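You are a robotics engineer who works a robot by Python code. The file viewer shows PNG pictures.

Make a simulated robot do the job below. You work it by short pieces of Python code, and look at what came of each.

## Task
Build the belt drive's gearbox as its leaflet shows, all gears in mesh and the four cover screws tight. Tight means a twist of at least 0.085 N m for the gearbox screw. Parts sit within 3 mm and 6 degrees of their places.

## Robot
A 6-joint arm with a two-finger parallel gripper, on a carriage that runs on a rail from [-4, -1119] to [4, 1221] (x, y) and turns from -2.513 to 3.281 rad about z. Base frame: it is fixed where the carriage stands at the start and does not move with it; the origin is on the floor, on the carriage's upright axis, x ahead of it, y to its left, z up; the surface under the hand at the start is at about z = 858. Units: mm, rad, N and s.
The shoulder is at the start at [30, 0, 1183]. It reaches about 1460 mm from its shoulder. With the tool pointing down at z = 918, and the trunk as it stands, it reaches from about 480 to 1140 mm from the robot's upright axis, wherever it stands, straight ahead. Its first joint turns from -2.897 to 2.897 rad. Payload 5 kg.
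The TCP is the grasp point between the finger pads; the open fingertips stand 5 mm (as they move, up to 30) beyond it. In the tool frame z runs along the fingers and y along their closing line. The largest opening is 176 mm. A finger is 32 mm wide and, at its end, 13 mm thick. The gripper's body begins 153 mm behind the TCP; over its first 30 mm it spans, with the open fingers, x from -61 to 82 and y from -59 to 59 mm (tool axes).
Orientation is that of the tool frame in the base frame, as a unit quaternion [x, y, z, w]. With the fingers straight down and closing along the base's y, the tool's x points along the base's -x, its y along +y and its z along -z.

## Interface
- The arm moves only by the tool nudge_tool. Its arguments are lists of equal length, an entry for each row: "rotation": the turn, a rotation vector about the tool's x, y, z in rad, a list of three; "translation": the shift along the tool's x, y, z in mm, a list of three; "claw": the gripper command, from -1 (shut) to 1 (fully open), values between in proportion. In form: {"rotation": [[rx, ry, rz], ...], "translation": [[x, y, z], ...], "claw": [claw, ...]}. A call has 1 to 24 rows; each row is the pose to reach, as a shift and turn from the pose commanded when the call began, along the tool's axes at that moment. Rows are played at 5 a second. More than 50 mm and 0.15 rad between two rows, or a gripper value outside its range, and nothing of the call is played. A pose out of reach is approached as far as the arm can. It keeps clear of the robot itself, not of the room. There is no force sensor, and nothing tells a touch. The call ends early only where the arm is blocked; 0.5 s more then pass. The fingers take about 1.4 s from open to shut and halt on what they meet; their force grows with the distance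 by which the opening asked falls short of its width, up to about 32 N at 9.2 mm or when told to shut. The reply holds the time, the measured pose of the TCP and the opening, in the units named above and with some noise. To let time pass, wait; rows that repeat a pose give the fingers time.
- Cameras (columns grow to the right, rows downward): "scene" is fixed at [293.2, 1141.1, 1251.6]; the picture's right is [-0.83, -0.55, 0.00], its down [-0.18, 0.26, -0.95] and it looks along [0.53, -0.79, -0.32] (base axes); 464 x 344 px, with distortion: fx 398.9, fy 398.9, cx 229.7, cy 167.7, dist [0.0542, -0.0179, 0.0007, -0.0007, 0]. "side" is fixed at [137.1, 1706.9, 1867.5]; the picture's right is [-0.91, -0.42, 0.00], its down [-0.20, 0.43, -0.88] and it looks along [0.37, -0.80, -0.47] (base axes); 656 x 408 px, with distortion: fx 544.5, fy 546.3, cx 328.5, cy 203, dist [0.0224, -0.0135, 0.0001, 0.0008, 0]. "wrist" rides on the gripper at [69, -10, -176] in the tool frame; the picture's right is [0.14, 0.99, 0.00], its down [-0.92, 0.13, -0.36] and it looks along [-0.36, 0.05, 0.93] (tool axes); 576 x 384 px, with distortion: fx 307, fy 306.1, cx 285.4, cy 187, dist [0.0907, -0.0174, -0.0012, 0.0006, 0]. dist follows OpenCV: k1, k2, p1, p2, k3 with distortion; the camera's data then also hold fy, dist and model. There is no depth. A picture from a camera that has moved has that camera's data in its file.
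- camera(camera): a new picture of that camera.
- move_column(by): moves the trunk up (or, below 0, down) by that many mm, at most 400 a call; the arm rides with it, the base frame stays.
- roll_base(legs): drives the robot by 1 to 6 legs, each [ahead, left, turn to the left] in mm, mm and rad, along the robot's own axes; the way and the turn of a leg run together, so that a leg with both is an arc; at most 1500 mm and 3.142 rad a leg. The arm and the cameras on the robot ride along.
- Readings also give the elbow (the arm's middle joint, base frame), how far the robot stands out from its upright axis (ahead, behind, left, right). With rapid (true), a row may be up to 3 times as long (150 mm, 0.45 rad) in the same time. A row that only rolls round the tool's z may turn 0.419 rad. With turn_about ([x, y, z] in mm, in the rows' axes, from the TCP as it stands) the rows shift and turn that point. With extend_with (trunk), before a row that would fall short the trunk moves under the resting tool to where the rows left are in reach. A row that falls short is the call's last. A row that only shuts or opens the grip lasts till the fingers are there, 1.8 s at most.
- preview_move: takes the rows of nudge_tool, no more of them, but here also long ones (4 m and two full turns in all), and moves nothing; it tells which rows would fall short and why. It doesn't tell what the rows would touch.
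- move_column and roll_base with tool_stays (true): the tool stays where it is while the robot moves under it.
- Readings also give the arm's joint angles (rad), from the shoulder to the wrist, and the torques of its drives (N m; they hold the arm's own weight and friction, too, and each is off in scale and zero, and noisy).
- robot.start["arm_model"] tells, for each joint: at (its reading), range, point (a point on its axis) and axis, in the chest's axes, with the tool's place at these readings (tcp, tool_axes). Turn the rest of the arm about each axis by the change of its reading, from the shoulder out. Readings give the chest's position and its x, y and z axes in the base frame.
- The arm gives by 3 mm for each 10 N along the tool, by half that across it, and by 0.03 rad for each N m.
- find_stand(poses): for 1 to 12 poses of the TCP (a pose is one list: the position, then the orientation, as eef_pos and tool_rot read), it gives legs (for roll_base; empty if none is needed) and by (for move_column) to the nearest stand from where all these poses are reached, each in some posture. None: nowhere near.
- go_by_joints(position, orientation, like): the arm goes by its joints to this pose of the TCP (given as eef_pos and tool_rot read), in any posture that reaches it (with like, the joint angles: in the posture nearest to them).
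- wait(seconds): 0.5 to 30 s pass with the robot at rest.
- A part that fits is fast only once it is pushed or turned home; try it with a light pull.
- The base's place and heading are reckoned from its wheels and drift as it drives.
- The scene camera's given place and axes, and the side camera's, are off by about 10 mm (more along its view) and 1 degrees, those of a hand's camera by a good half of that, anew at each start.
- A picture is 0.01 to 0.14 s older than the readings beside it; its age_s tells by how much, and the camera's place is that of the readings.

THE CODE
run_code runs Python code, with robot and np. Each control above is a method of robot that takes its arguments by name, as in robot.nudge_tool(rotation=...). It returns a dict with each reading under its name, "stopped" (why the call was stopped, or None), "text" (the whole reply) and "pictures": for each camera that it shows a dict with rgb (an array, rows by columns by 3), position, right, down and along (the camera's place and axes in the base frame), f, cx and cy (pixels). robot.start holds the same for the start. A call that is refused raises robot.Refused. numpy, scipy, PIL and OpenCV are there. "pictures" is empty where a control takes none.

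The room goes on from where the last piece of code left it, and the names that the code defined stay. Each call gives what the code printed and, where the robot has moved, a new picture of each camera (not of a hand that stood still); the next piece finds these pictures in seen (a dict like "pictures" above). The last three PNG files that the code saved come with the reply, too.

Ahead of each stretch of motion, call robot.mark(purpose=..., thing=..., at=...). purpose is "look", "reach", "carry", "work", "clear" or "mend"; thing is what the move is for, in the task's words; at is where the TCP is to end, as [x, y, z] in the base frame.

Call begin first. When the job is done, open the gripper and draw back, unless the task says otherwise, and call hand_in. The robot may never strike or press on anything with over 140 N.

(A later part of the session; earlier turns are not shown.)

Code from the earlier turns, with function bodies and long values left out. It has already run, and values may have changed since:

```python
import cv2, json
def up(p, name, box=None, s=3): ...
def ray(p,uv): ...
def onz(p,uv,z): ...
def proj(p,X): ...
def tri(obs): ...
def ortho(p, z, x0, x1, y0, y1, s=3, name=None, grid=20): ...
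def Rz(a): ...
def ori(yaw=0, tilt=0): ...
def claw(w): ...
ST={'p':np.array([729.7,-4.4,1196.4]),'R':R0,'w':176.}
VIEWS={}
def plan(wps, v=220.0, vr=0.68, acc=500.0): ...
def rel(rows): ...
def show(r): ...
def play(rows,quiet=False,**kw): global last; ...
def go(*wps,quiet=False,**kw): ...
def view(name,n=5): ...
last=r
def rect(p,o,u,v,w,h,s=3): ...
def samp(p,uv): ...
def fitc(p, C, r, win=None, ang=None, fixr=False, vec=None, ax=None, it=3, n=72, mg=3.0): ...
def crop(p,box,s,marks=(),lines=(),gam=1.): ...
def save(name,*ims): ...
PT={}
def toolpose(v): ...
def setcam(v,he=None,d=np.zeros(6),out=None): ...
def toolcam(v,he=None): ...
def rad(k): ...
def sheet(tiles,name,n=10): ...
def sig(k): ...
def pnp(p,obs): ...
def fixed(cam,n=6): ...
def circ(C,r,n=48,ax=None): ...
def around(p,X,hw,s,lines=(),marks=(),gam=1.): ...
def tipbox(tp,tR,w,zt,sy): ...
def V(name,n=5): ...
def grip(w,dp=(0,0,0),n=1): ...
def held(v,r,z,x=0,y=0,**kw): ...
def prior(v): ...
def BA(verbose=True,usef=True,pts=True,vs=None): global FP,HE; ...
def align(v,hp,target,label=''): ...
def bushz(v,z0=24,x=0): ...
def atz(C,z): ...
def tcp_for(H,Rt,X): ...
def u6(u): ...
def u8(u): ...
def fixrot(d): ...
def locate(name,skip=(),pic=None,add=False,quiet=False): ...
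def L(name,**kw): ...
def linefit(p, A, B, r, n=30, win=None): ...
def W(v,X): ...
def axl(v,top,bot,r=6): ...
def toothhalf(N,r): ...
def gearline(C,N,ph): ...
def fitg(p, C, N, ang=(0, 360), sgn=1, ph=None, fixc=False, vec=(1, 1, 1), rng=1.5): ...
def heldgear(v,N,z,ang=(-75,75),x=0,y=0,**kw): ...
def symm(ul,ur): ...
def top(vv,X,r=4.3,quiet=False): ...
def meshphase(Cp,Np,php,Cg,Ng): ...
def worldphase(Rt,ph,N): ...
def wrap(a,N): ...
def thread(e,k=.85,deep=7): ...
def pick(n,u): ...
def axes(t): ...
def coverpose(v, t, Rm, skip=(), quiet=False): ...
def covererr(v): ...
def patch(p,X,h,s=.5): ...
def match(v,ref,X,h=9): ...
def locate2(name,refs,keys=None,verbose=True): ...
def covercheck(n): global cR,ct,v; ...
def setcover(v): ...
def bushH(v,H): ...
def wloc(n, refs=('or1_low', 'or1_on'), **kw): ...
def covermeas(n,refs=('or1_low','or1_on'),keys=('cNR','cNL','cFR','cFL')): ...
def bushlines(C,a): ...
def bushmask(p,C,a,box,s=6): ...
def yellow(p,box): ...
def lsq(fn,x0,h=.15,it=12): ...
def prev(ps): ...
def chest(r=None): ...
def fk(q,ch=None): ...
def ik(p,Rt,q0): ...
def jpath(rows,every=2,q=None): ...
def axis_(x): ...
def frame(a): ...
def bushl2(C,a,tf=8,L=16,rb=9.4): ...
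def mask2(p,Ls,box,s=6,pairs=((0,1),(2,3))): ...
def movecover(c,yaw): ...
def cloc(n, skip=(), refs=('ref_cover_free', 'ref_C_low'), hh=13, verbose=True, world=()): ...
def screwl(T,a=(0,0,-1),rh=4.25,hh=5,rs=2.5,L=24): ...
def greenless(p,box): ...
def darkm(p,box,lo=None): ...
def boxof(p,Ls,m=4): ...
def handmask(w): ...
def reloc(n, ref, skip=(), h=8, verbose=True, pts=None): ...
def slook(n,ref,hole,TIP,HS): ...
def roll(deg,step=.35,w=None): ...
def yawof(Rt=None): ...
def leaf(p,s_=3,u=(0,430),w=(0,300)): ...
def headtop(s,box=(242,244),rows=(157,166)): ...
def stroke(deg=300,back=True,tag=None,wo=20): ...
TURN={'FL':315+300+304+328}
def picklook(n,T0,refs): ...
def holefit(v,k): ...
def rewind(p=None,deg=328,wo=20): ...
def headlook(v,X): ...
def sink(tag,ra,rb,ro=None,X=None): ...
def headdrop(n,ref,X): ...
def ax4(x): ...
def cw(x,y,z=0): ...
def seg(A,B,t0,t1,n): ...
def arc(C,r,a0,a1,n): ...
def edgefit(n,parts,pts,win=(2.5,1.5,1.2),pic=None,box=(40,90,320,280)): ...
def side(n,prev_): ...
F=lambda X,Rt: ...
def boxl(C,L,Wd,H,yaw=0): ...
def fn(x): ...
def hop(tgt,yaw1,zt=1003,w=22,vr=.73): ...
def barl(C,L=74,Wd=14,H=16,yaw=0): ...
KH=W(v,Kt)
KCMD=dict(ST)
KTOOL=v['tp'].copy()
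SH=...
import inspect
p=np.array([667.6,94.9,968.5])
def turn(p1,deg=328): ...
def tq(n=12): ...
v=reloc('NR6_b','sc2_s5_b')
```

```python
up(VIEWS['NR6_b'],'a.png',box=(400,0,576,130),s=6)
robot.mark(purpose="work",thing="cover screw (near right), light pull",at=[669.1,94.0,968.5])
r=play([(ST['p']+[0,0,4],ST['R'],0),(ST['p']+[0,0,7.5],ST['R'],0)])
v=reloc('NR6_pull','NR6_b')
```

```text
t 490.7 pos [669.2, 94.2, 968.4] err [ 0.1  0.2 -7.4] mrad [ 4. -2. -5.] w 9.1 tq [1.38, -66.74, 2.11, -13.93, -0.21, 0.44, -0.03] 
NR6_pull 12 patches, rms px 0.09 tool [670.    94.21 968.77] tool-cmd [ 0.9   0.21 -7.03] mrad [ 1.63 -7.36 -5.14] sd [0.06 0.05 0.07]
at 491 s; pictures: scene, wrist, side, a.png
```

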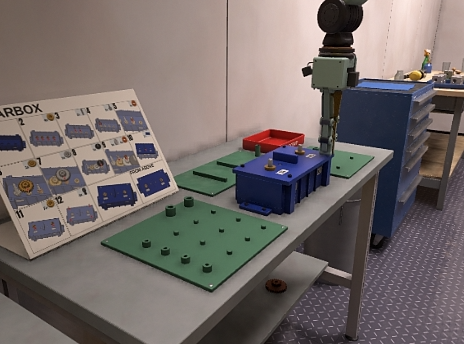

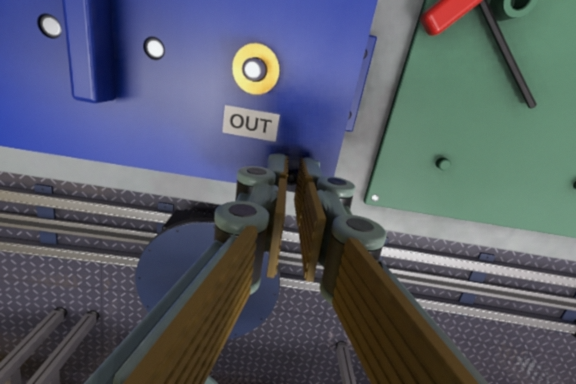

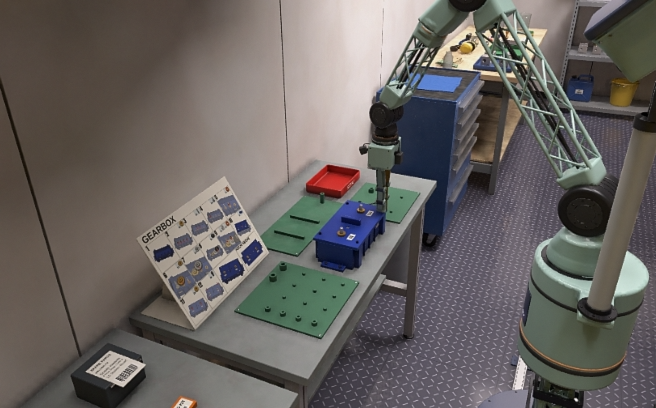

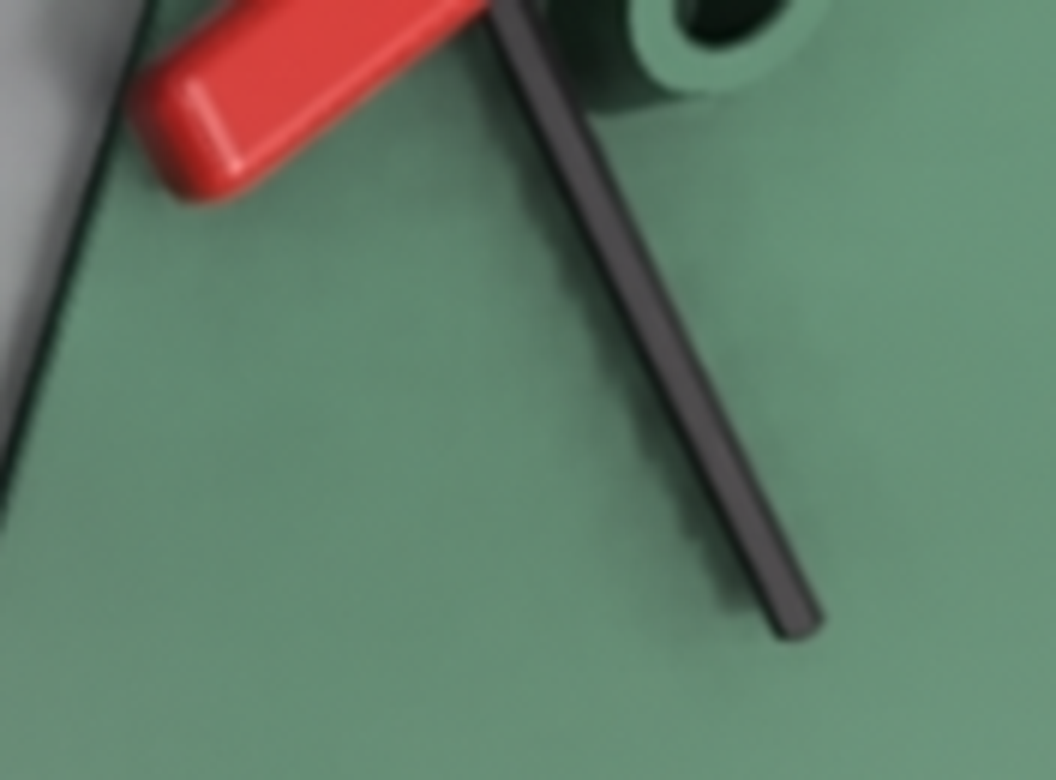

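```python
r=play([(ST['p']+[0,0,4],ST['R'],0)])
v=reloc('NR6_pull2','NR6_b')
```

```text
t 491.4 pos [670.2, 93.4, 978.8] err [ 1.1 -0.6 -1. ] mrad [ 0. -4. -1.] w 0.2 tq [1.92, -57.93, 1.96, -11.09, 0.33, 0.17, 0.1] 
NR6_pull2 10 patches, rms px 0.2 tool [670.83  94.07 979.93] tool-cmd [1.73 0.07 0.13] mrad [-2.47 -9.01 -1.01] sd [0.07 0.06 0.09]
at 491 s; pictures: scene, wrist, side
```

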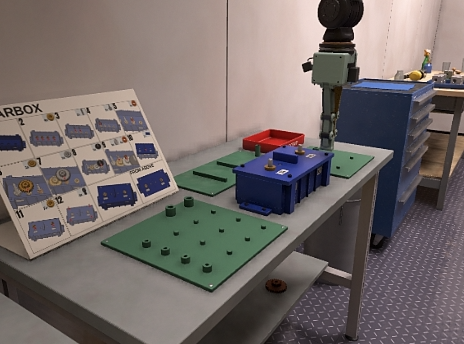

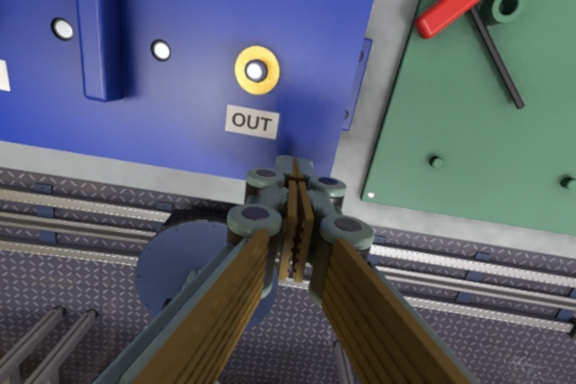

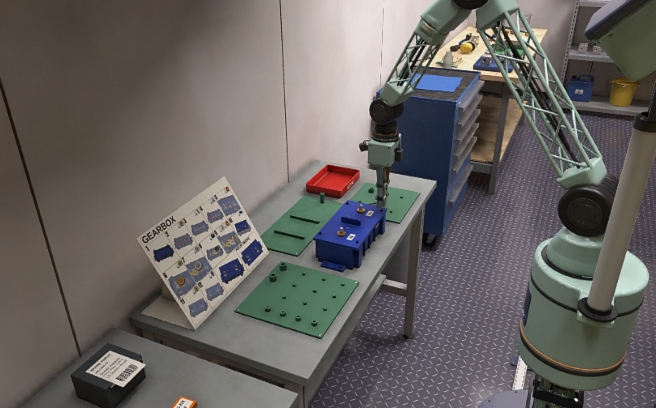

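```python
robot.mark(purpose="clear",thing="cover screw (near right)",at=[669.1,94.0,979.8])
grip(22)
v=headdrop('NR6_free','sc2_free',[670.1,93.95,942.6]); print(v['tp'],VIEWS['sc2_free']['tp'])
v=headdrop('NR6_free','NR6_o',[670.1,93.95,942.6])
v=headdrop('sc2_free','sc2_o5',[670.1,93.95,942.6])
save('a.png',headlook(VIEWS['NR6_free'],[670.1,93.95,942.6]),headlook(VIEWS['sc2_free'],[670.1,93.95,942.6]))
```

```text
t 492.3 pos [669.8, 93.4, 978.9] err [ 0.7 -0.6 -0.9] mrad [ 0. -4. -1.] w 21.8 tq [1.89, -54.54, 2.63, -10.55, 0.37, -0.02, -0.04] 
NR6_free head shift [0.08 0.07] corr 0.94 -> lower by 0.27
[670.49  94.07 979.45] [671.03  93.05 969.84]
NR6_free head shift [0.02 0.55] corr 0.92 -> lower by 0.45
sc2_free head shift [0.31 0.28] corr 0.84 -> lower by 1.01
head in tool [-0.8   0.13 36.  ]
head in tool [-1.14 -0.83 26.7 ]
at 492 s; pictures: scene, wrist, side, a.png
```

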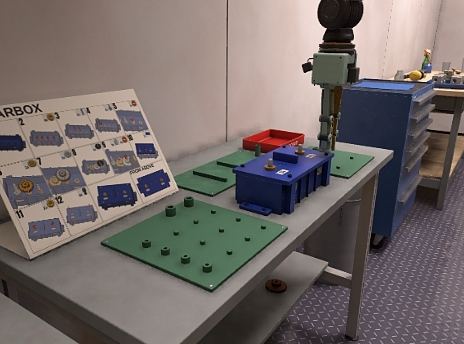

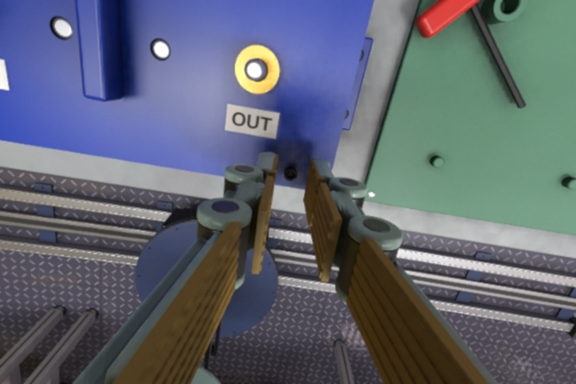

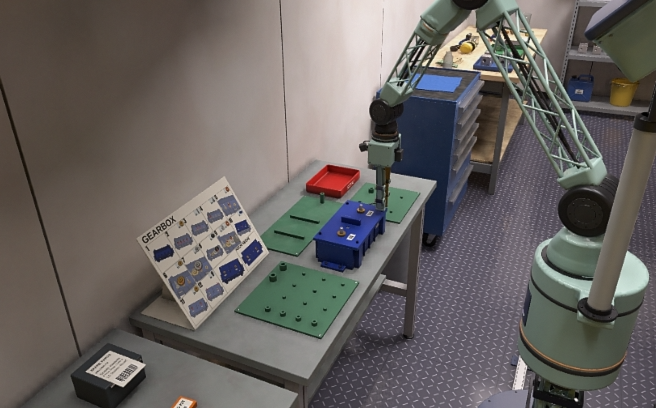

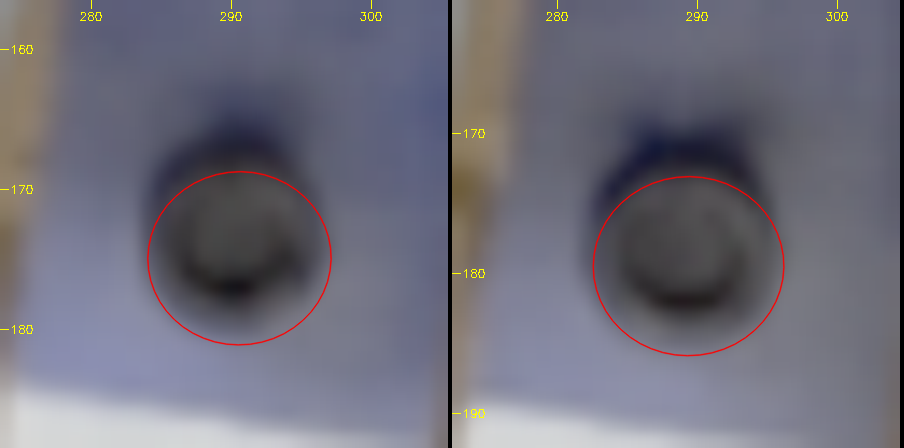

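```python
robot.mark(purpose="reach",thing="cover screw (near left)",at=[669.8,324.3,968.5])
rows=hop([669.8,324.3,968.5],169); q=jpath(rows,every=8)
play(rows,quiet=True); show(last)
v=headdrop('NL6_o','sc4_o5',SH['NL'] if len(SH['NL'])==3 else [670.3,323.9,942.8]); print(v['tp'],(np.array([670.3,323.9,942.6])-v['tp']))
```

```text
0 [669.  94. 981.] [ 0.25  0.57  2.06 -0.    0.5   2.81]
8 [ 669.  116. 1003.] [ 0.22  0.54  2.06 -0.    0.54  1.73]
16 [ 669.  173. 1003.] [0.13 0.53 2.08 0.   0.52 0.67]
24 [ 670.  231. 1003.] [ 0.05  0.53  2.1   0.    0.52 -0.39]
32 [ 670.  288. 1003.] [-0.04  0.53  2.09  0.    0.52 -1.45]
40 [670. 324. 983.] [-0.1   0.56  2.1  -0.    0.49 -2.54]
43 [670. 324. 968.] [-0.1   0.58  2.1  -0.    0.46 -2.84]
max step [0.01 0.01 0.   0.   0.01 0.14]
t 502.0 pos [669.2, 324.1, 969.0] err [-0.6 -0.2  0.5] mrad [-2.  2.  2.] w 21.8 tq [2.02, -54.77, 2.45, -9.8, 0.43, 0.28, 0.0] 
NL6_o head shift [0.46 0.04] corr 0.94 -> lower by 1.28
[671.07 324.47 969.71] [ -0.77  -0.57 -27.11]
at 502 s; pictures: scene, wrist, side
```

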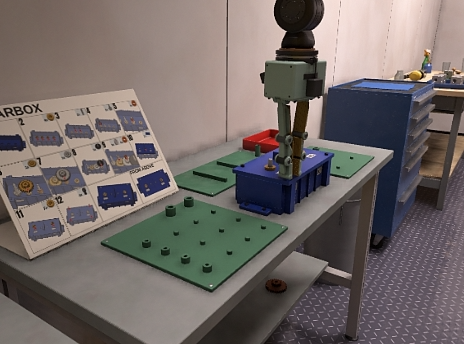

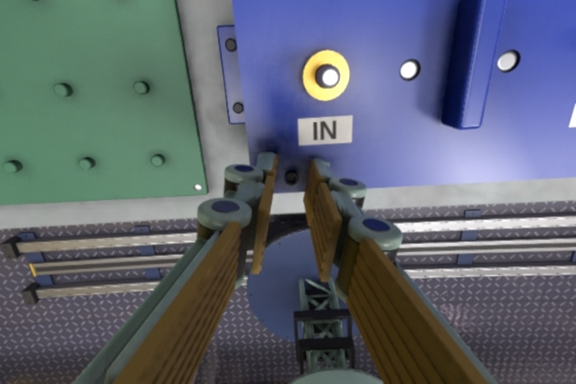

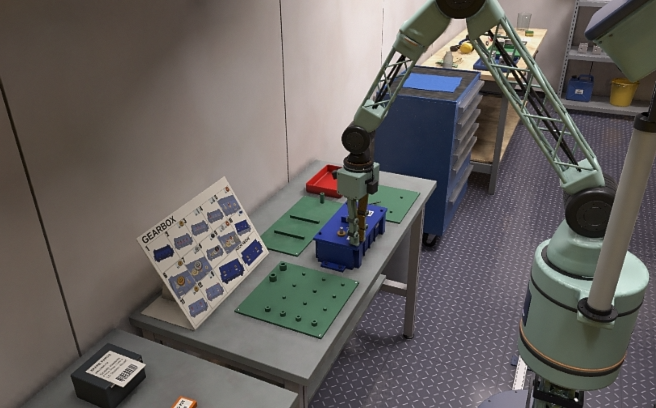

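```python
robot.mark(purpose="work",thing="cover screw (near left)",at=[669.4,324.1,967.8])
p=np.array([669.3,324.0,967.6])
play([(p,ST['R'],0)])
v=reloc('NL6_a','sc4_s5_a')
turn([669.5,324.2,967.8]); TURN['NL']+=328
v=reloc('NL6_b','sc4_s5_b')
robot.mark(purpose="clear",thing="cover screw (near left)",at=[669.5,324.2,969])
grip(22,(0,0,.9))
v=headdrop('NL6_free','sc4_free2',[670.3,323.9,942.6]); print(v['tp'],VIEWS['sc4_free2']['tp'])
save('a.png',headlook(VIEWS['NL6_free'],[670.3,323.9,942.6]),headlook(VIEWS['sc4_free2'],[670.3,323.9,942.6]))
```

```text
t 502.7 pos [670.7, 323.9, 968.2] err [ 1.4 -0.1  0.6] mrad [-2.  2.  2.] w 9.2 tq [1.88, -54.26, 2.41, -9.87, 0.43, 0.12, -0.02] 
NL6_a 14 patches, rms px 0.08 tool [671.11 324.27 967.8 ] tool-cmd [1.81 0.27 0.2 ] mrad [-2.78  1.49  0.14] sd [0.05 0.04 0.07]
t 507.0 pos [668.9, 323.1, 968.9] err [-0.6 -1.1  1.1] mrad [-0.  2.  2.] w 9.8 tq [1.85, -54.72, 2.36, -11.18, 0.04, -1.21, 0.17] 
NL6_b 15 patches, rms px 0.19 tool [669.07 323.39 968.01] tool-cmd [-0.43 -0.81  0.21] mrad [1.54 1.33 8.95] sd [0.04 0.04 0.04]
t 507.6 pos [670.3, 323.5, 967.5] err [ 0.8 -0.7 -1.2] mrad [-4.  1. -0.] w 22.4 tq [2.05, -53.93, 2.04, -9.88, 0.41, 0.09, 0.03] 
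NL6_free head shift [-0.07 -0.09] corr 0.94 -> lower by -0.3
[670.03 323.84 968.06] [670.39 324.01 969.17]
head in tool [ 0.33 -0.03 25.46]
head in tool [-0.12  0.04 26.57]
at 508 s; pictures: scene, wrist, side, a.png
```

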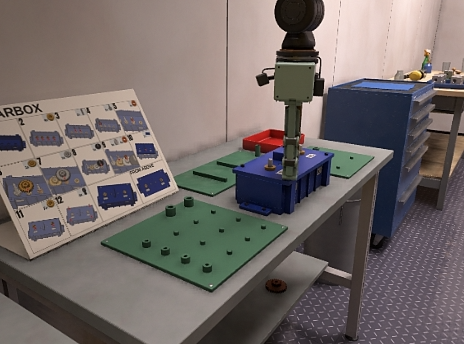

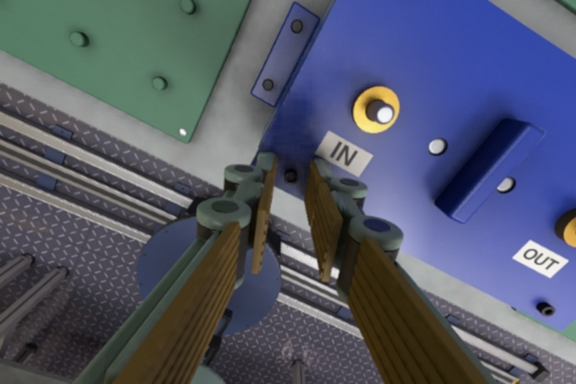

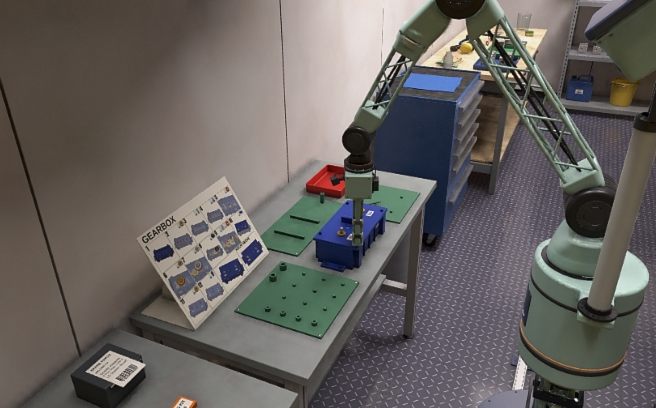

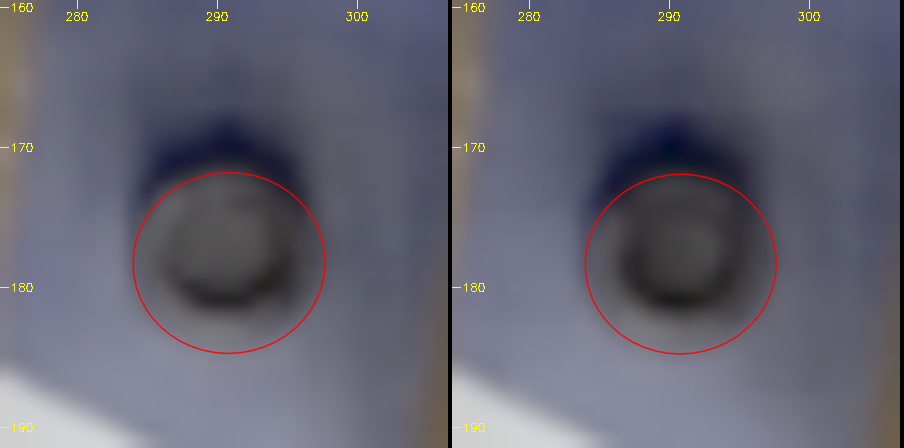

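```python
robot.mark(purpose="reach",thing="cover screw (far left)",at=[801.2,324.4,968.2])
rows=hop([801.2,324.4,968.2],167); q=jpath(rows,every=16)
play(rows,quiet=True); show(last)
v=headdrop('FL6_o','FL_o',[802.2,323.8,942.8]); print(v['tp'],(np.array([802.2,323.8,942.6])-v['tp']))
```

```text
0 [670. 324. 971.] [-0.1   0.57  2.1   0.    0.46  2.84]
16 [ 720.  324. 1003.] [-0.09  0.58  1.97  0.    0.59  0.54]
32 [ 791.  324. 1003.] [-0.08  0.65  1.81  0.    0.68 -1.79]
40 [801. 324. 968.] [-0.08  0.7   1.79  0.    0.64 -2.82]
max step [0.   0.01 0.01 0.   0.01 0.15]
t 516.5 pos [801.6, 324.1, 967.6] err [ 0.4 -0.3 -0.6] mrad [-4. -2.  8.] w 22.4 tq [1.49, -64.24, 2.17, -13.11, 0.28, 0.07, 0.01] 
FL6_o head shift [-0.09 -0.07] corr 0.92 -> lower by -0.26
[802.01 324.41 967.56] [  0.19  -0.61 -24.96]
at 517 s; pictures: scene, wrist, side
```

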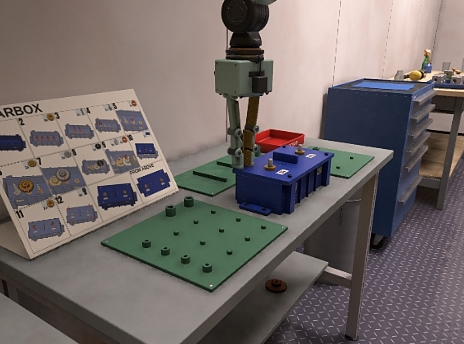

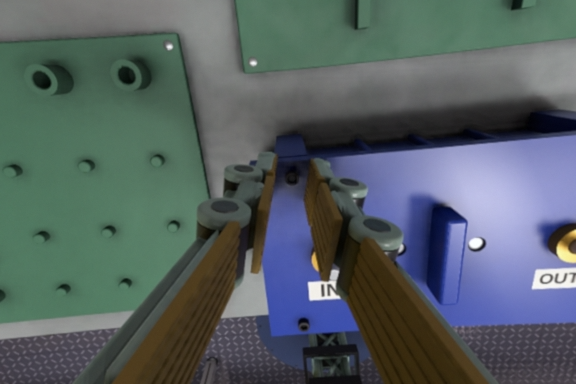

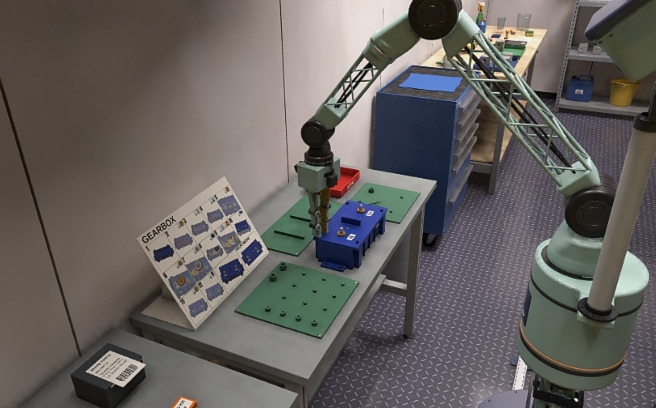

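```python
for rf in ['sc1_o2','sc1_o3','FL_o']:
    try: headdrop('FL6_o',rf,[802.2,323.8,943]); print(rf,yawof(VIEWS[rf]['cmd']['R']),VIEWS[rf]['cmd']['p'])
    except Exception as e: print(rf,e)
reloc('FL6_o','FL_o',verbose=False)
print(SH)
ims=[]
for n,k in [('FL6_o','NL'),('NL6_free','NR'),('NR6_o','NL'),('FR_free','NR'),('FR_o','NR'),('FL_free','FR')]:
    v=VIEWS[n]; X=np.r_[SH[k][:2],942.55]; u=proj(v,X)[0]; print(n,k,u,v['position'])
for n in ['FL_free','FR_o','FR_a','FR_b','FR_free','key_down','now0','NR6_o','NR6_free','NL6_o','NL6_free','FL6_o']:
    v=VIEWS[n]; print(n,v['position'].round(),{k:proj(v,np.r_[SH[k][:2],942.55])[0].round().tolist() for k in SH})
```

```text
FL6_o head shift [ 0.79 -0.69] corr 0.77 -> lower by 2.24
sc1_o2 145.0 [801.24 324.25 969.  ]
FL6_o head shift [ 0.64 -0.37] corr 0.72 -> lower by 1.82
sc1_o3 145.0 [801.24 324.25 969.  ]
FL6_o head shift [-0.09 -0.07] corr 0.92 -> lower by -0.24
FL_o 167.0 [801.2 324.2 968.7]
{'NR': array([670.1 ,  93.95, 942.6 ]), 'NL': array([670.3, 323.9, 942.6]), 'FL': array([802.2, 323.8, 942.6]), 'FR': array([800.9,  93.9, 942.6])}
FL6_o NL [303.7  327.53] [ 872.78  322.86 1142.85]
NL6_free NR [550.08 310.75] [ 730.72  361.98 1142.99]
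NR6_o NL [  3.23 291.06] [ 740.14   70.34 1142.91]
FR_free NR [254.65 319.24] [ 870.4  109.7 1145.4]
FR_o NR [344.2  317.63] [ 867.64   73.27 1144.14]
FL_free FR [552.65 298.88] [ 862.3  358.2 1145.3]
FL_free [ 862.  358. 1145.] {'NR': [448.0, 401.0], 'NL': [217.0, 308.0], 'FL': [289.0, 173.0], 'FR': [553.0, 299.0]}
FR_o [ 868.   73. 1144.] {'NR': [344.0, 318.0], 'NL': [95.0, 392.0], 'FL': [-3.0, 275.0], 'FR': [291.0, 177.0]}
FR_a [ 866.   70. 1146.] {'NR': [340.0, 313.0], 'NL': [93.0, 388.0], 'FL': [-6.0, 272.0], 'FR': [286.0, 174.0]}
FR_b [ 869.  110. 1144.] {'NR': [255.0, 319.0], 'NL': [-56.0, 276.0], 'FL': [-96.0, 93.0], 'FR': [288.0, 174.0]}
FR_free [ 870.  110. 1145.] {'NR': [255.0, 319.0], 'NL': [-54.0, 277.0], 'FL': [-93.0, 96.0], 'FR': [287.0, 176.0]}
key_down [ 940.   54. 1160.] {'NR': [-228.0, -108.0], 'NL': [3973.0, 6008.0], 'FL': [500.0, 927.0], 'FR': [44.0, -55.0]}
now0 [ 735.   70. 1259.] {'NR': [287.0, 140.0], 'NL': [95.0, 214.0], 'FL': [9.0, 98.0], 'FR': [232.0, 2.0]}
NR6_o [ 740.   70. 1143.] {'NR': [290.0, 183.0], 'NL': [3.0, 291.0], 'FL': [-156.0, 125.0], 'FR': [199.0, -31.0]}
NR6_free [ 739.  110. 1154.] {'NR': [291.0, 175.0], 'NL': [-70.0, 113.0], 'FL': [-137.0, -168.0], 'FR': [334.0, -47.0]}
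NL6_o [ 742.  325. 1145.] {'NR': [656.0, 158.0], 'NL': [292.0, 179.0], 'FL': [280.0, -60.0], 'FR': [762.0, -107.0]}
NL6_free [ 731.  362. 1143.] {'NR': [550.0, 311.0], 'NL': [291.0, 178.0], 'FL': [412.0, -27.0], 'FR': [714.0, 170.0]}
FL6_o [ 873.  323. 1143.] {'NR': [605.0, 316.0], 'NL': [304.0, 328.0], 'FL': [292.0, 179.0], 'FR': [664.0, 150.0]}
at 517 s; pictures: none, as the robot has not moved
```

```python
DES={'FL':(802.5,323.7),'NL':(670.7,323.9),'FR':(801.8,93.7),'NR':(670.0,94.0)}
def hl(n,k,z=942.55,hw=13,s=12):
    v=VIEWS[n]; X=np.r_[DES[k],z]
    im=around(v,X-[0,0,2],(hw,hw),s,gam=.5,lines=[circ(X,4.8),circ(np.r_[DES[k],936.55],4.8)])
    cv2.putText(im,n+' '+k,(30,im.shape[0]-8),0,.5,(255,255,255),1); return im
save('a.png',hl('FL6_o','FL'),hl('NL6_o','NL'),hl('FR_o','FR'),hl('NR6_o','NR'))
save('b.png',hl('FL_free','FL'),hl('NL6_free','NL'),hl('FR_free','FR'),hl('NR6_free','NR'))
v=locate('now0'); 
save('c.png',hl('now0','FL',hw=9,s=17),hl('now0','NL',hw=9,s=17),hl('FL_free','FR',hw=9,s=17),hl('NL6_free','NR',hw=9,s=17))
```

```text
now0 loc {'f1': [0.1, -0.3], 'f2': [0.1, -0.2], 'm2a': [-0.4, 0.6], 'p1': [-0.1, -0.1], 'p2': [0.1, -0.0]} 
  tool [ 671.08   95.43 1083.15] tool-cmd [1.78 0.98 0.05] mrad [-1.86 -1.75  2.81] sd [0.31 0.32 0.41]
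at 517 s; pictures: a.png, b.png, c.png
```

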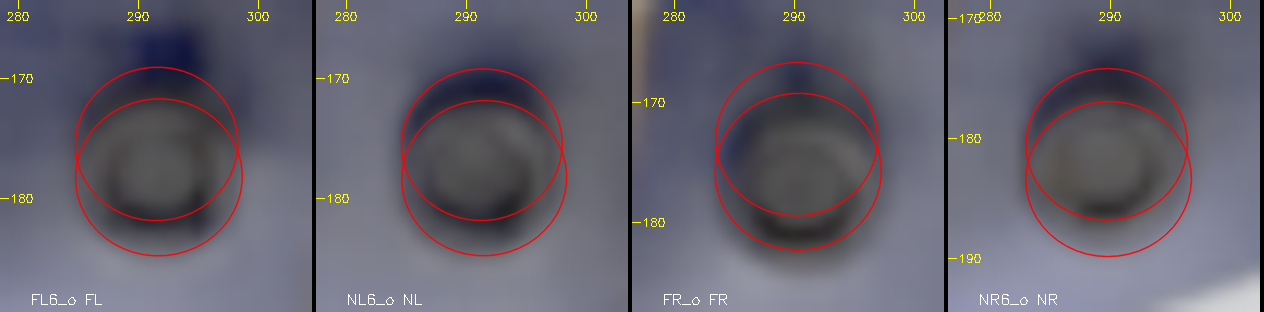

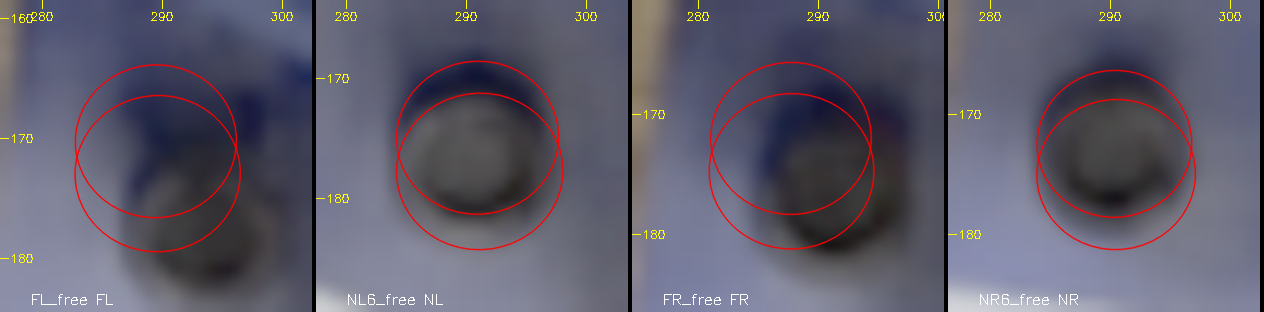

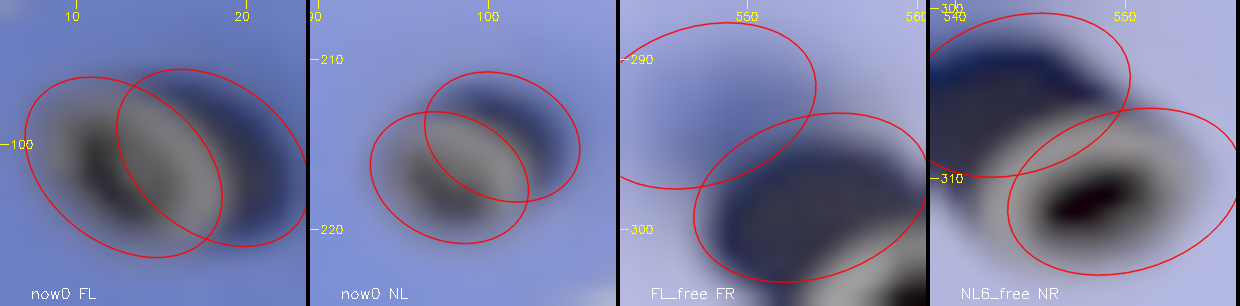

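```python
robot.mark(purpose="reach",thing="cover screw (far right)",at=[800.6,94.1,968.3])
p0=ST['p'].copy(); t=np.array([800.6,94.1,968.3])
rows=plan([dict(p=np.r_[p0[:2],1003],R=ori(165),r=14),dict(p=np.r_[t[:2],1003],R=ori(154),r=14),dict(p=t,R=ori(152),v=120)]); q=jpath(rows,every=4)
play(rows,quiet=True); show(last)
v=headdrop('FR6_o','FR_o',[800.9,93.9,942.8]); print(v['tp'],(np.array([800.9,93.9,942.6])-v['tp']))
save('a.png',hl('FR6_o','FR'),hl('FR_o','FR'),hl('NR6_o','NR'))
```

```text
0 [801. 324. 980.] [-0.08  0.69  1.79 -0.    0.66 -2.81]
4 [ 801.  201. 1003.] [ 0.08  0.66  1.78 -0.    0.7  -2.85]
8 [801.  94. 980.] [ 0.21  0.7   1.76 -0.    0.68 -2.87]
9 [801.  94. 968.] [ 0.21  0.72  1.76 -0.    0.66 -2.86]
max step [0.05 0.02 0.01 0.   0.03 0.02]
t 519.0 pos [803.4, 92.5, 967.2] err [ 2.8 -1.6 -1.1] mrad [ 4. -1.  2.] w 22.4 tq [1.3, -65.95, 2.04, -13.92, 0.37, 0.02, -0.04] 
FR6_o head shift [ 0.28 -0.09] corr 0.93 -> lower by 0.84
[800.95  92.08 967.86] [ -0.05   1.82 -25.26]
at 519 s; pictures: scene, wrist, side, a.png
```

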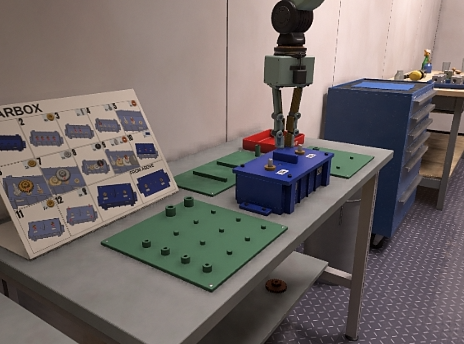

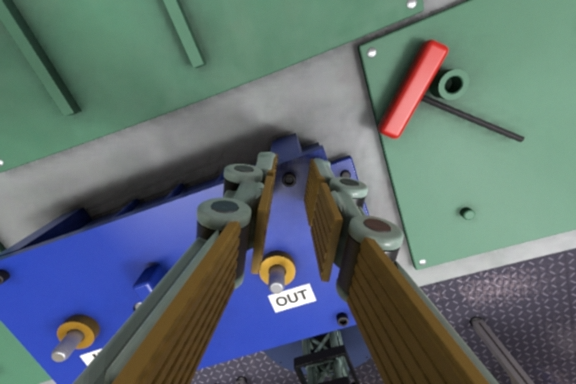

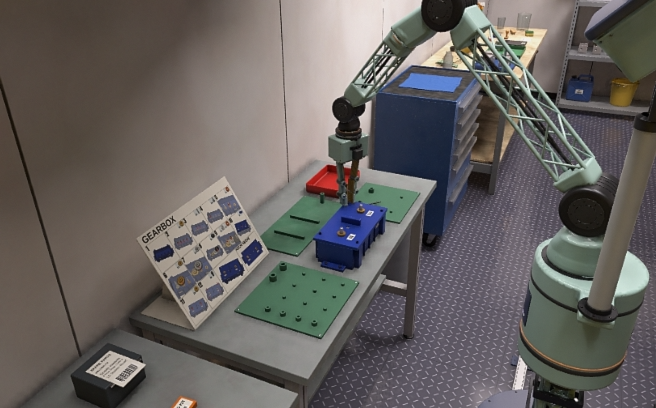

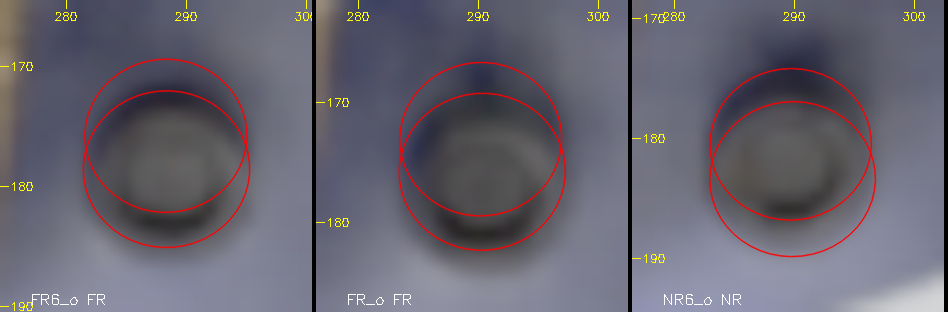

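```python
robot.mark(purpose="work",thing="cover screw (far right)",at=[800.6,94.1,968.3])
p=np.array([800.4,95.4,968.4])
play([(p,ST['R'],0)])
v=reloc('FR6_a','FR6_o'); print(np.array([800.9,93.9,942.6])-v['tp'])
turn([800.7,94.2,968.2]); TURN['FR']+=328
view('FR6_b')
robot.mark(purpose="clear",thing="cover screw (far right)",at=[800.7,94.2,969])
grip(22,(0,0,.9))
locate('FR_free')
v=headdrop('FR6_free','FR_free',[800.9,93.9,942.6]); print(v['tp'],VIEWS['FR_free']['tp'])
save('a.png',hl('FR6_free','FR'),hl('FR_free','FR'),hl('NR6_free','NR'))
```

```text
t 519.7 pos [800.8, 93.2, 967.9] err [ 0.4 -2.2 -0.5] mrad [-0. -2. -0.] w 9.6 tq [-0.21, -65.76, 1.71, -14.02, 0.94, 0.13, -0.03] 
FR6_a 9 patches, rms px 0.05 tool [800.7   93.85 967.55] tool-cmd [ 0.3  -1.55 -0.85] mrad [-1.24 -6.18  1.49] sd [0.07 0.08 0.06]
[  0.2    0.05 -24.95]
t 524.0 pos [800.8, 93.2, 968.5] err [ 0.1 -1.   0.3] mrad [-8. -8. -6.] w 9.1 tq [1.26, -63.78, 2.83, -11.75, 0.49, 0.97, -0.19] 
t 524.8 pos [800.0, 93.3, 967.9] err [-0.7 -0.9 -1.2] mrad [-4. -2.  0.] w 22.1 tq [1.52, -64.45, 2.31, -13.98, 0.29, 0.18, -0.03] 
FR_free loc {'m2a': [-0.0, 0.1]} 
  tool [800.91  94.27 969.25] tool-cmd [0.21 0.17 0.75] mrad [-0.86  3.56 -0.95] sd [0.48 0.4  0.52]
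FR6_free head shift [-0.05 -0.1 ] corr 0.97 -> lower by -0.23
[800.57  94.5  968.37] [800.91  94.27 969.25]
at 525 s; pictures: scene, wrist, side, a.png
```

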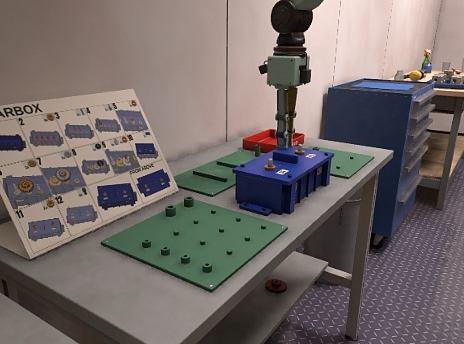

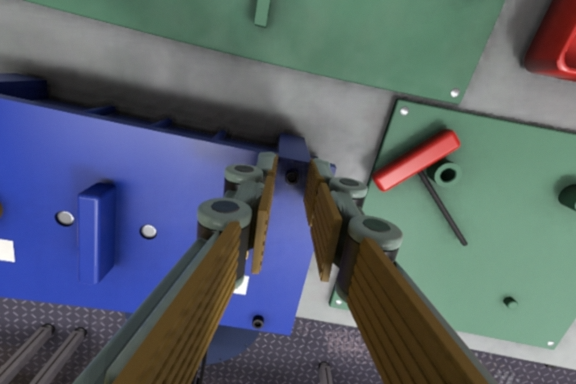

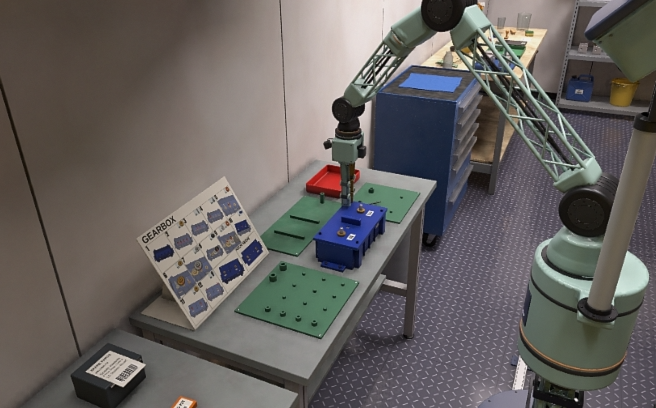

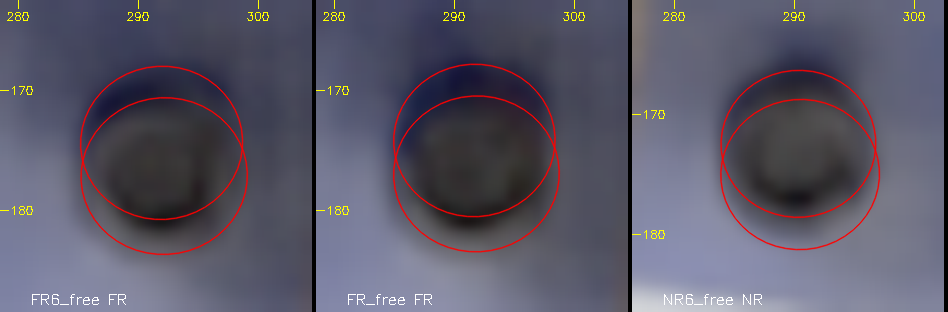

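```python
for n in ['FR6_o','FR6_free','NR6_free']:
    v=VIEWS[n]; print(n, {k:(proj(v,PT[k])[0]).round(1).tolist() for k in ['k3','m2a','m3c']})
a=ortho(VIEWS['FR6_o'],868,720,870,-130,30,s=4); b=ortho(VIEWS['FR6_free'],868,720,870,-130,30,s=4)
save('a.png',a,b)
save('b.png',crop(VIEWS['FR6_o'],(370,30,540,150),7))
save('c.png',crop(VIEWS['FR6_free'],(360,120,490,255),7))
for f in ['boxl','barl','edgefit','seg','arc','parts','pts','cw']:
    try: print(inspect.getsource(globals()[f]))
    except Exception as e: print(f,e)
```

```text
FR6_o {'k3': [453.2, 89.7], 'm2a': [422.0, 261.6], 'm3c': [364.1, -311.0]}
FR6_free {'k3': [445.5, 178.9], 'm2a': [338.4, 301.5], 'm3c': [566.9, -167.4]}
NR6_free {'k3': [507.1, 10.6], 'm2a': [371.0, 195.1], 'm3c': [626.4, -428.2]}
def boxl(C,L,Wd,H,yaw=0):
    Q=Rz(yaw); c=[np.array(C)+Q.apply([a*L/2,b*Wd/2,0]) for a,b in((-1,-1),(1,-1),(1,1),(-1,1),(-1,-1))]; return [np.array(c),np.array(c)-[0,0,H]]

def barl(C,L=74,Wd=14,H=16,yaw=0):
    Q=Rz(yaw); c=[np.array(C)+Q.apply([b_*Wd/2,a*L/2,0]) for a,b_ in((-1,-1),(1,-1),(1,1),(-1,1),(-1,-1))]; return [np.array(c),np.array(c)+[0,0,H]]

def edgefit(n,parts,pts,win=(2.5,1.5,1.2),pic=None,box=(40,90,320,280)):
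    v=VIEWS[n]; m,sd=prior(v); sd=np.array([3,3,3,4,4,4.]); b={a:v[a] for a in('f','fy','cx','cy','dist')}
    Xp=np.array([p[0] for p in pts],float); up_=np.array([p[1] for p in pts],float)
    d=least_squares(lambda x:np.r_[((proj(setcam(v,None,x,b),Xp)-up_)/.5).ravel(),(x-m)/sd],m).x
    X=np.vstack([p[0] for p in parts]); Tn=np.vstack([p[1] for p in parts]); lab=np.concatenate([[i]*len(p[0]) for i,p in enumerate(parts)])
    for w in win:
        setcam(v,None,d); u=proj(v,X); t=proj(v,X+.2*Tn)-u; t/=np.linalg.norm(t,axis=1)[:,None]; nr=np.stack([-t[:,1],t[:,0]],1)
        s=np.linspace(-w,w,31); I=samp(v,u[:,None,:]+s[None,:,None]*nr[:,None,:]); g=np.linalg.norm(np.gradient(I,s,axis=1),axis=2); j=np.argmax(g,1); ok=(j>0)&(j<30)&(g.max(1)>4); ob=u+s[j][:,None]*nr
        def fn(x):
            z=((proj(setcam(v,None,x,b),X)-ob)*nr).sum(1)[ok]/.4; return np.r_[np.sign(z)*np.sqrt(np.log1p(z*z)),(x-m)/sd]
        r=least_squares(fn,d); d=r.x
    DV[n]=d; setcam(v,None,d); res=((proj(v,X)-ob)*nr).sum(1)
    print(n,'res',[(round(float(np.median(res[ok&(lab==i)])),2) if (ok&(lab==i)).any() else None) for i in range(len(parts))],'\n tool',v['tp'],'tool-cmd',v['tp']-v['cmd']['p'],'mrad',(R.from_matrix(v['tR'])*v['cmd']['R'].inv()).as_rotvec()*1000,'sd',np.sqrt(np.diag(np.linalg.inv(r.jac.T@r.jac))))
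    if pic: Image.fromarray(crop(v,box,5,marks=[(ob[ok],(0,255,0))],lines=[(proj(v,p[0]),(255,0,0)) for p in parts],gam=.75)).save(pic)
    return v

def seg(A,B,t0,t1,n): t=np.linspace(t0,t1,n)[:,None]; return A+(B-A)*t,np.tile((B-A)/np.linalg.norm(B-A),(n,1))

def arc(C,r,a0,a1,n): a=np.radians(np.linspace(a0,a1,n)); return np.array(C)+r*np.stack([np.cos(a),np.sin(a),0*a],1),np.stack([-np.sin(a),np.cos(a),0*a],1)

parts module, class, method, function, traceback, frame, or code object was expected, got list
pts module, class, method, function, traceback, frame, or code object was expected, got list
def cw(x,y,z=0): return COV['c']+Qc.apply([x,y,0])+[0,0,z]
at 525 s; pictures: a.png, b.png, c.png
```

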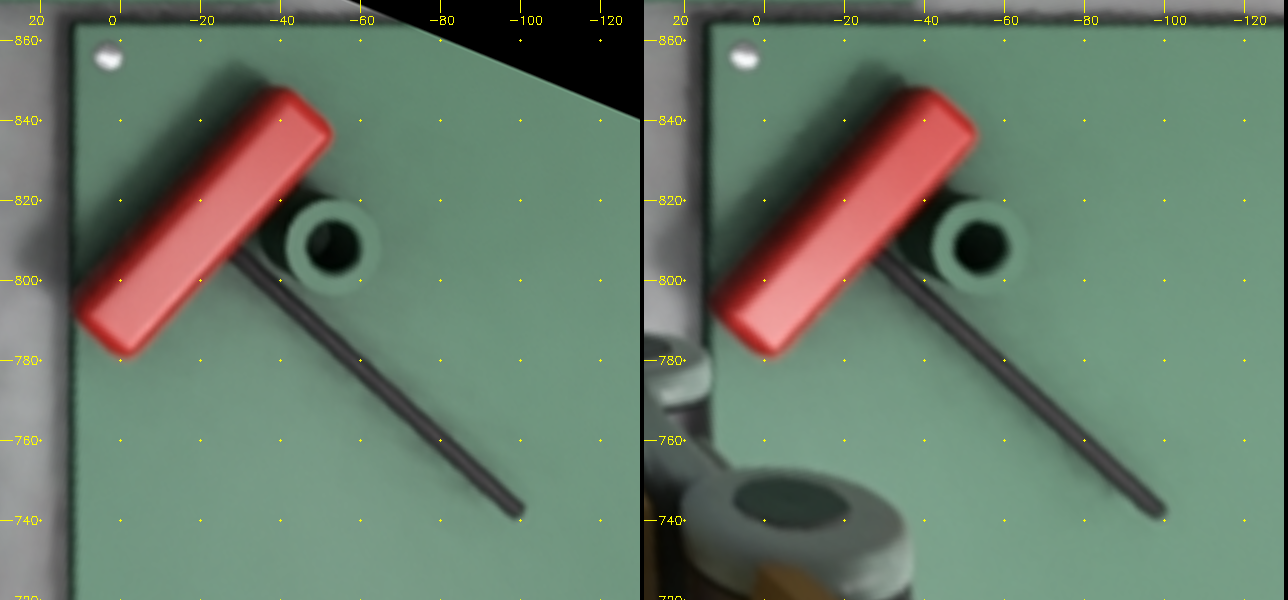

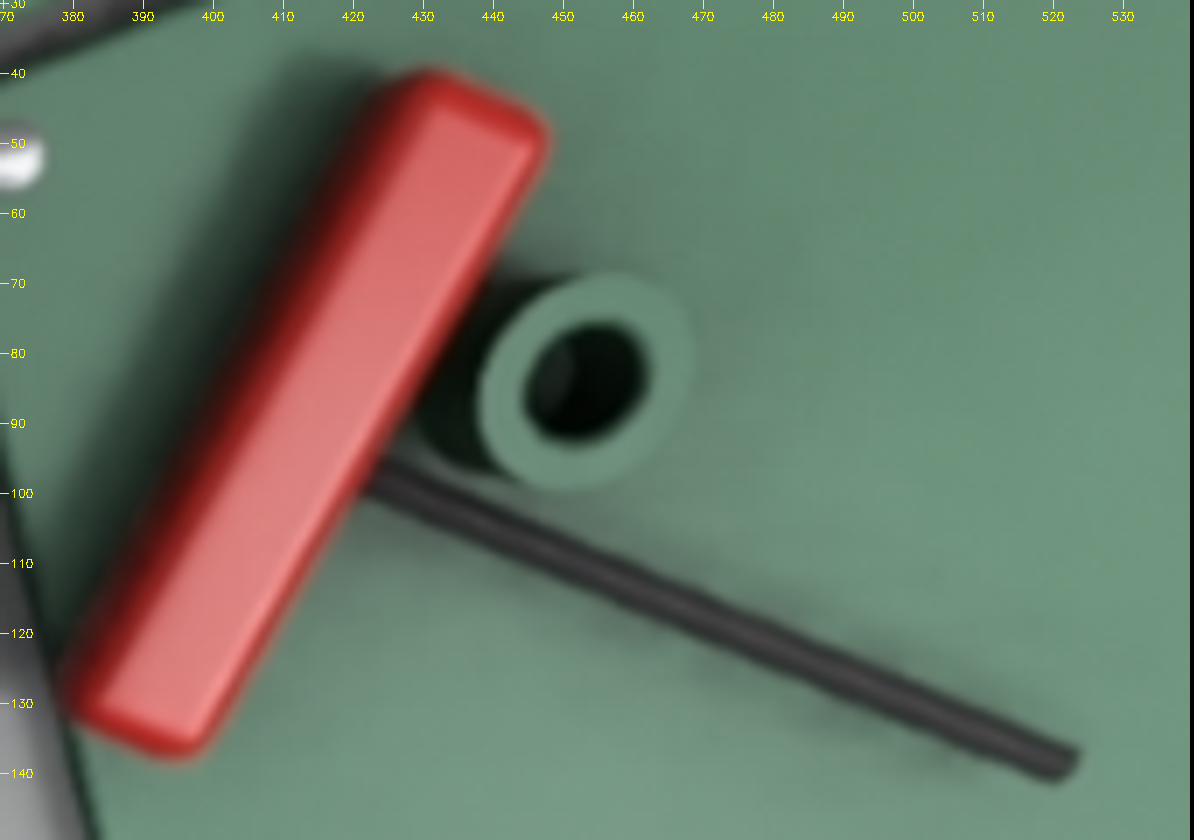

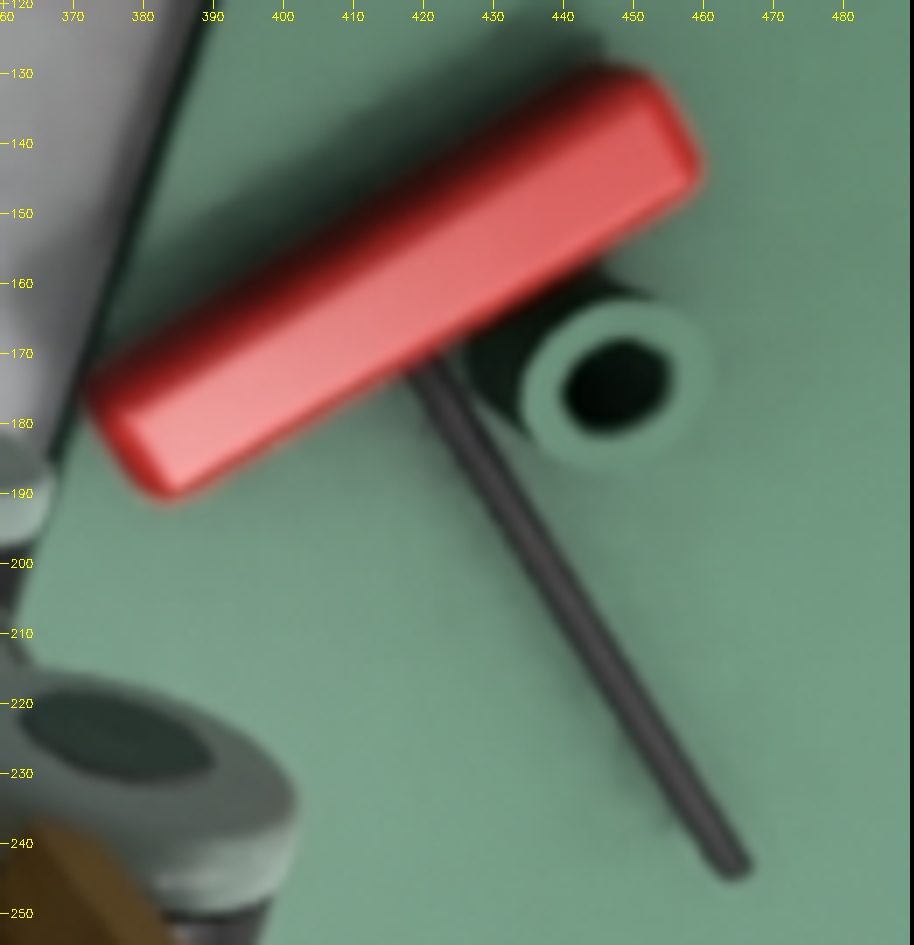

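```python
v=VIEWS['FR6_o']; w_=VIEWS['FR6_free']
c1=np.array([onz(v,u,870.5) for u in [(432,44),(445.5,50),(397.5,135),(384,129.5)]]); print(c1,c1.mean(0))
c2=np.array([onz(w_,u,870.5) for u in [(451,133.5),(457,144),(384.5,189),(377.5,179.5)]]); print(c2,c2.mean(0))
for q,t,m in[(v,(521.5,139),(425,98)),(w_,(464.3,243.3),(420.5,173))]:
    T=onz(q,t,858.8); M=onz(q,m,863); d=T-M; print(T,M,np.degrees(np.arctan2(d[1],d[0])))
print(tri([(v,(521.5,139)),(w_,(464.3,243.3)),(VIEWS['NR6_b'],(532.6,104.3))]))
print(tri([(v,(384,129.5)),(w_,(377.5,179.5)),(VIEWS['NR6_b'],(430.5,12.5))]))
print(tri([(v,(397.5,135)),(w_,(384.5,189)),(VIEWS['NR6_b'],(439.3,28))]))
print(KH,KCMD,KTOOL)
print(robot.start['text'][:1500])
```

```text
[[844.55 -41.4  870.5 ]
 [836.52 -50.32 870.5 ]
 [783.43  -2.12 870.5 ]
 [792.28   7.7  870.5 ]] [814.19 -21.53 870.5 ]
[[845.06 -40.47 870.5 ]
 [837.29 -49.22 870.5 ]
 [783.74  -1.58 870.5 ]
 [791.59   7.8  870.5 ]] [814.42 -20.87 870.5 ]
[ 737.93 -105.16  858.8 ] [804.43 -32.38 863.  ] -132.41806763246157
[ 738.37 -105.04  858.8 ] [803.78 -32.33 863.  ] -131.97105681586936
(array([ 741.32, -100.38,  865.54]), [0.54, 0.41, 0.17])
(array([792.74,   8.64, 873.18]), [0.42, 0.43, 0.15])
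(array([784.18,  -1.39, 872.34]), [0.27, 0.55, 0.32])
[953.72 -15.81 896.4 ] {'p': array([955.6, -17.7, 984.8]), 'R': Rotation.from_matrix(array([[ 0.,  1.,  0.],
                            [ 1.,  0.,  0.],
                            [ 0.,  0., -1.]])), 'w': 73} [953.02 -16.28 984.97]
time_s: 0.0
eef_pos: [729.4, -4.5, 1196.7]
tool_rot: [-0.001, 1.0, 0.0, 0.0]
grip_width: 176.0
joint angles: [0.007, 0.393, 0.0, 1.796, 0.0, 0.951, -0.007]
joint torques: [1.58, -50.29, 2.97, -17.92, 0.39, 0.25, 0.02]
elbow: [321.0, -2.5, 1764.9]
trunk travel left (down, up): [-150.0, 200.0]
robot x, y, heading: [2.8, -0.2, 0.003]
stands out: [791.0, 247.0, 1452.0, 1349.0]
chest position: [0.4, 0.5, 1182.7]
chest axes: [[1.0, 0.0, 0.0], [0.0, 1.0, 0.0], [0.0, 0.0, 1.0]]
at 525 s; pictures: none, as the robot has not moved
```

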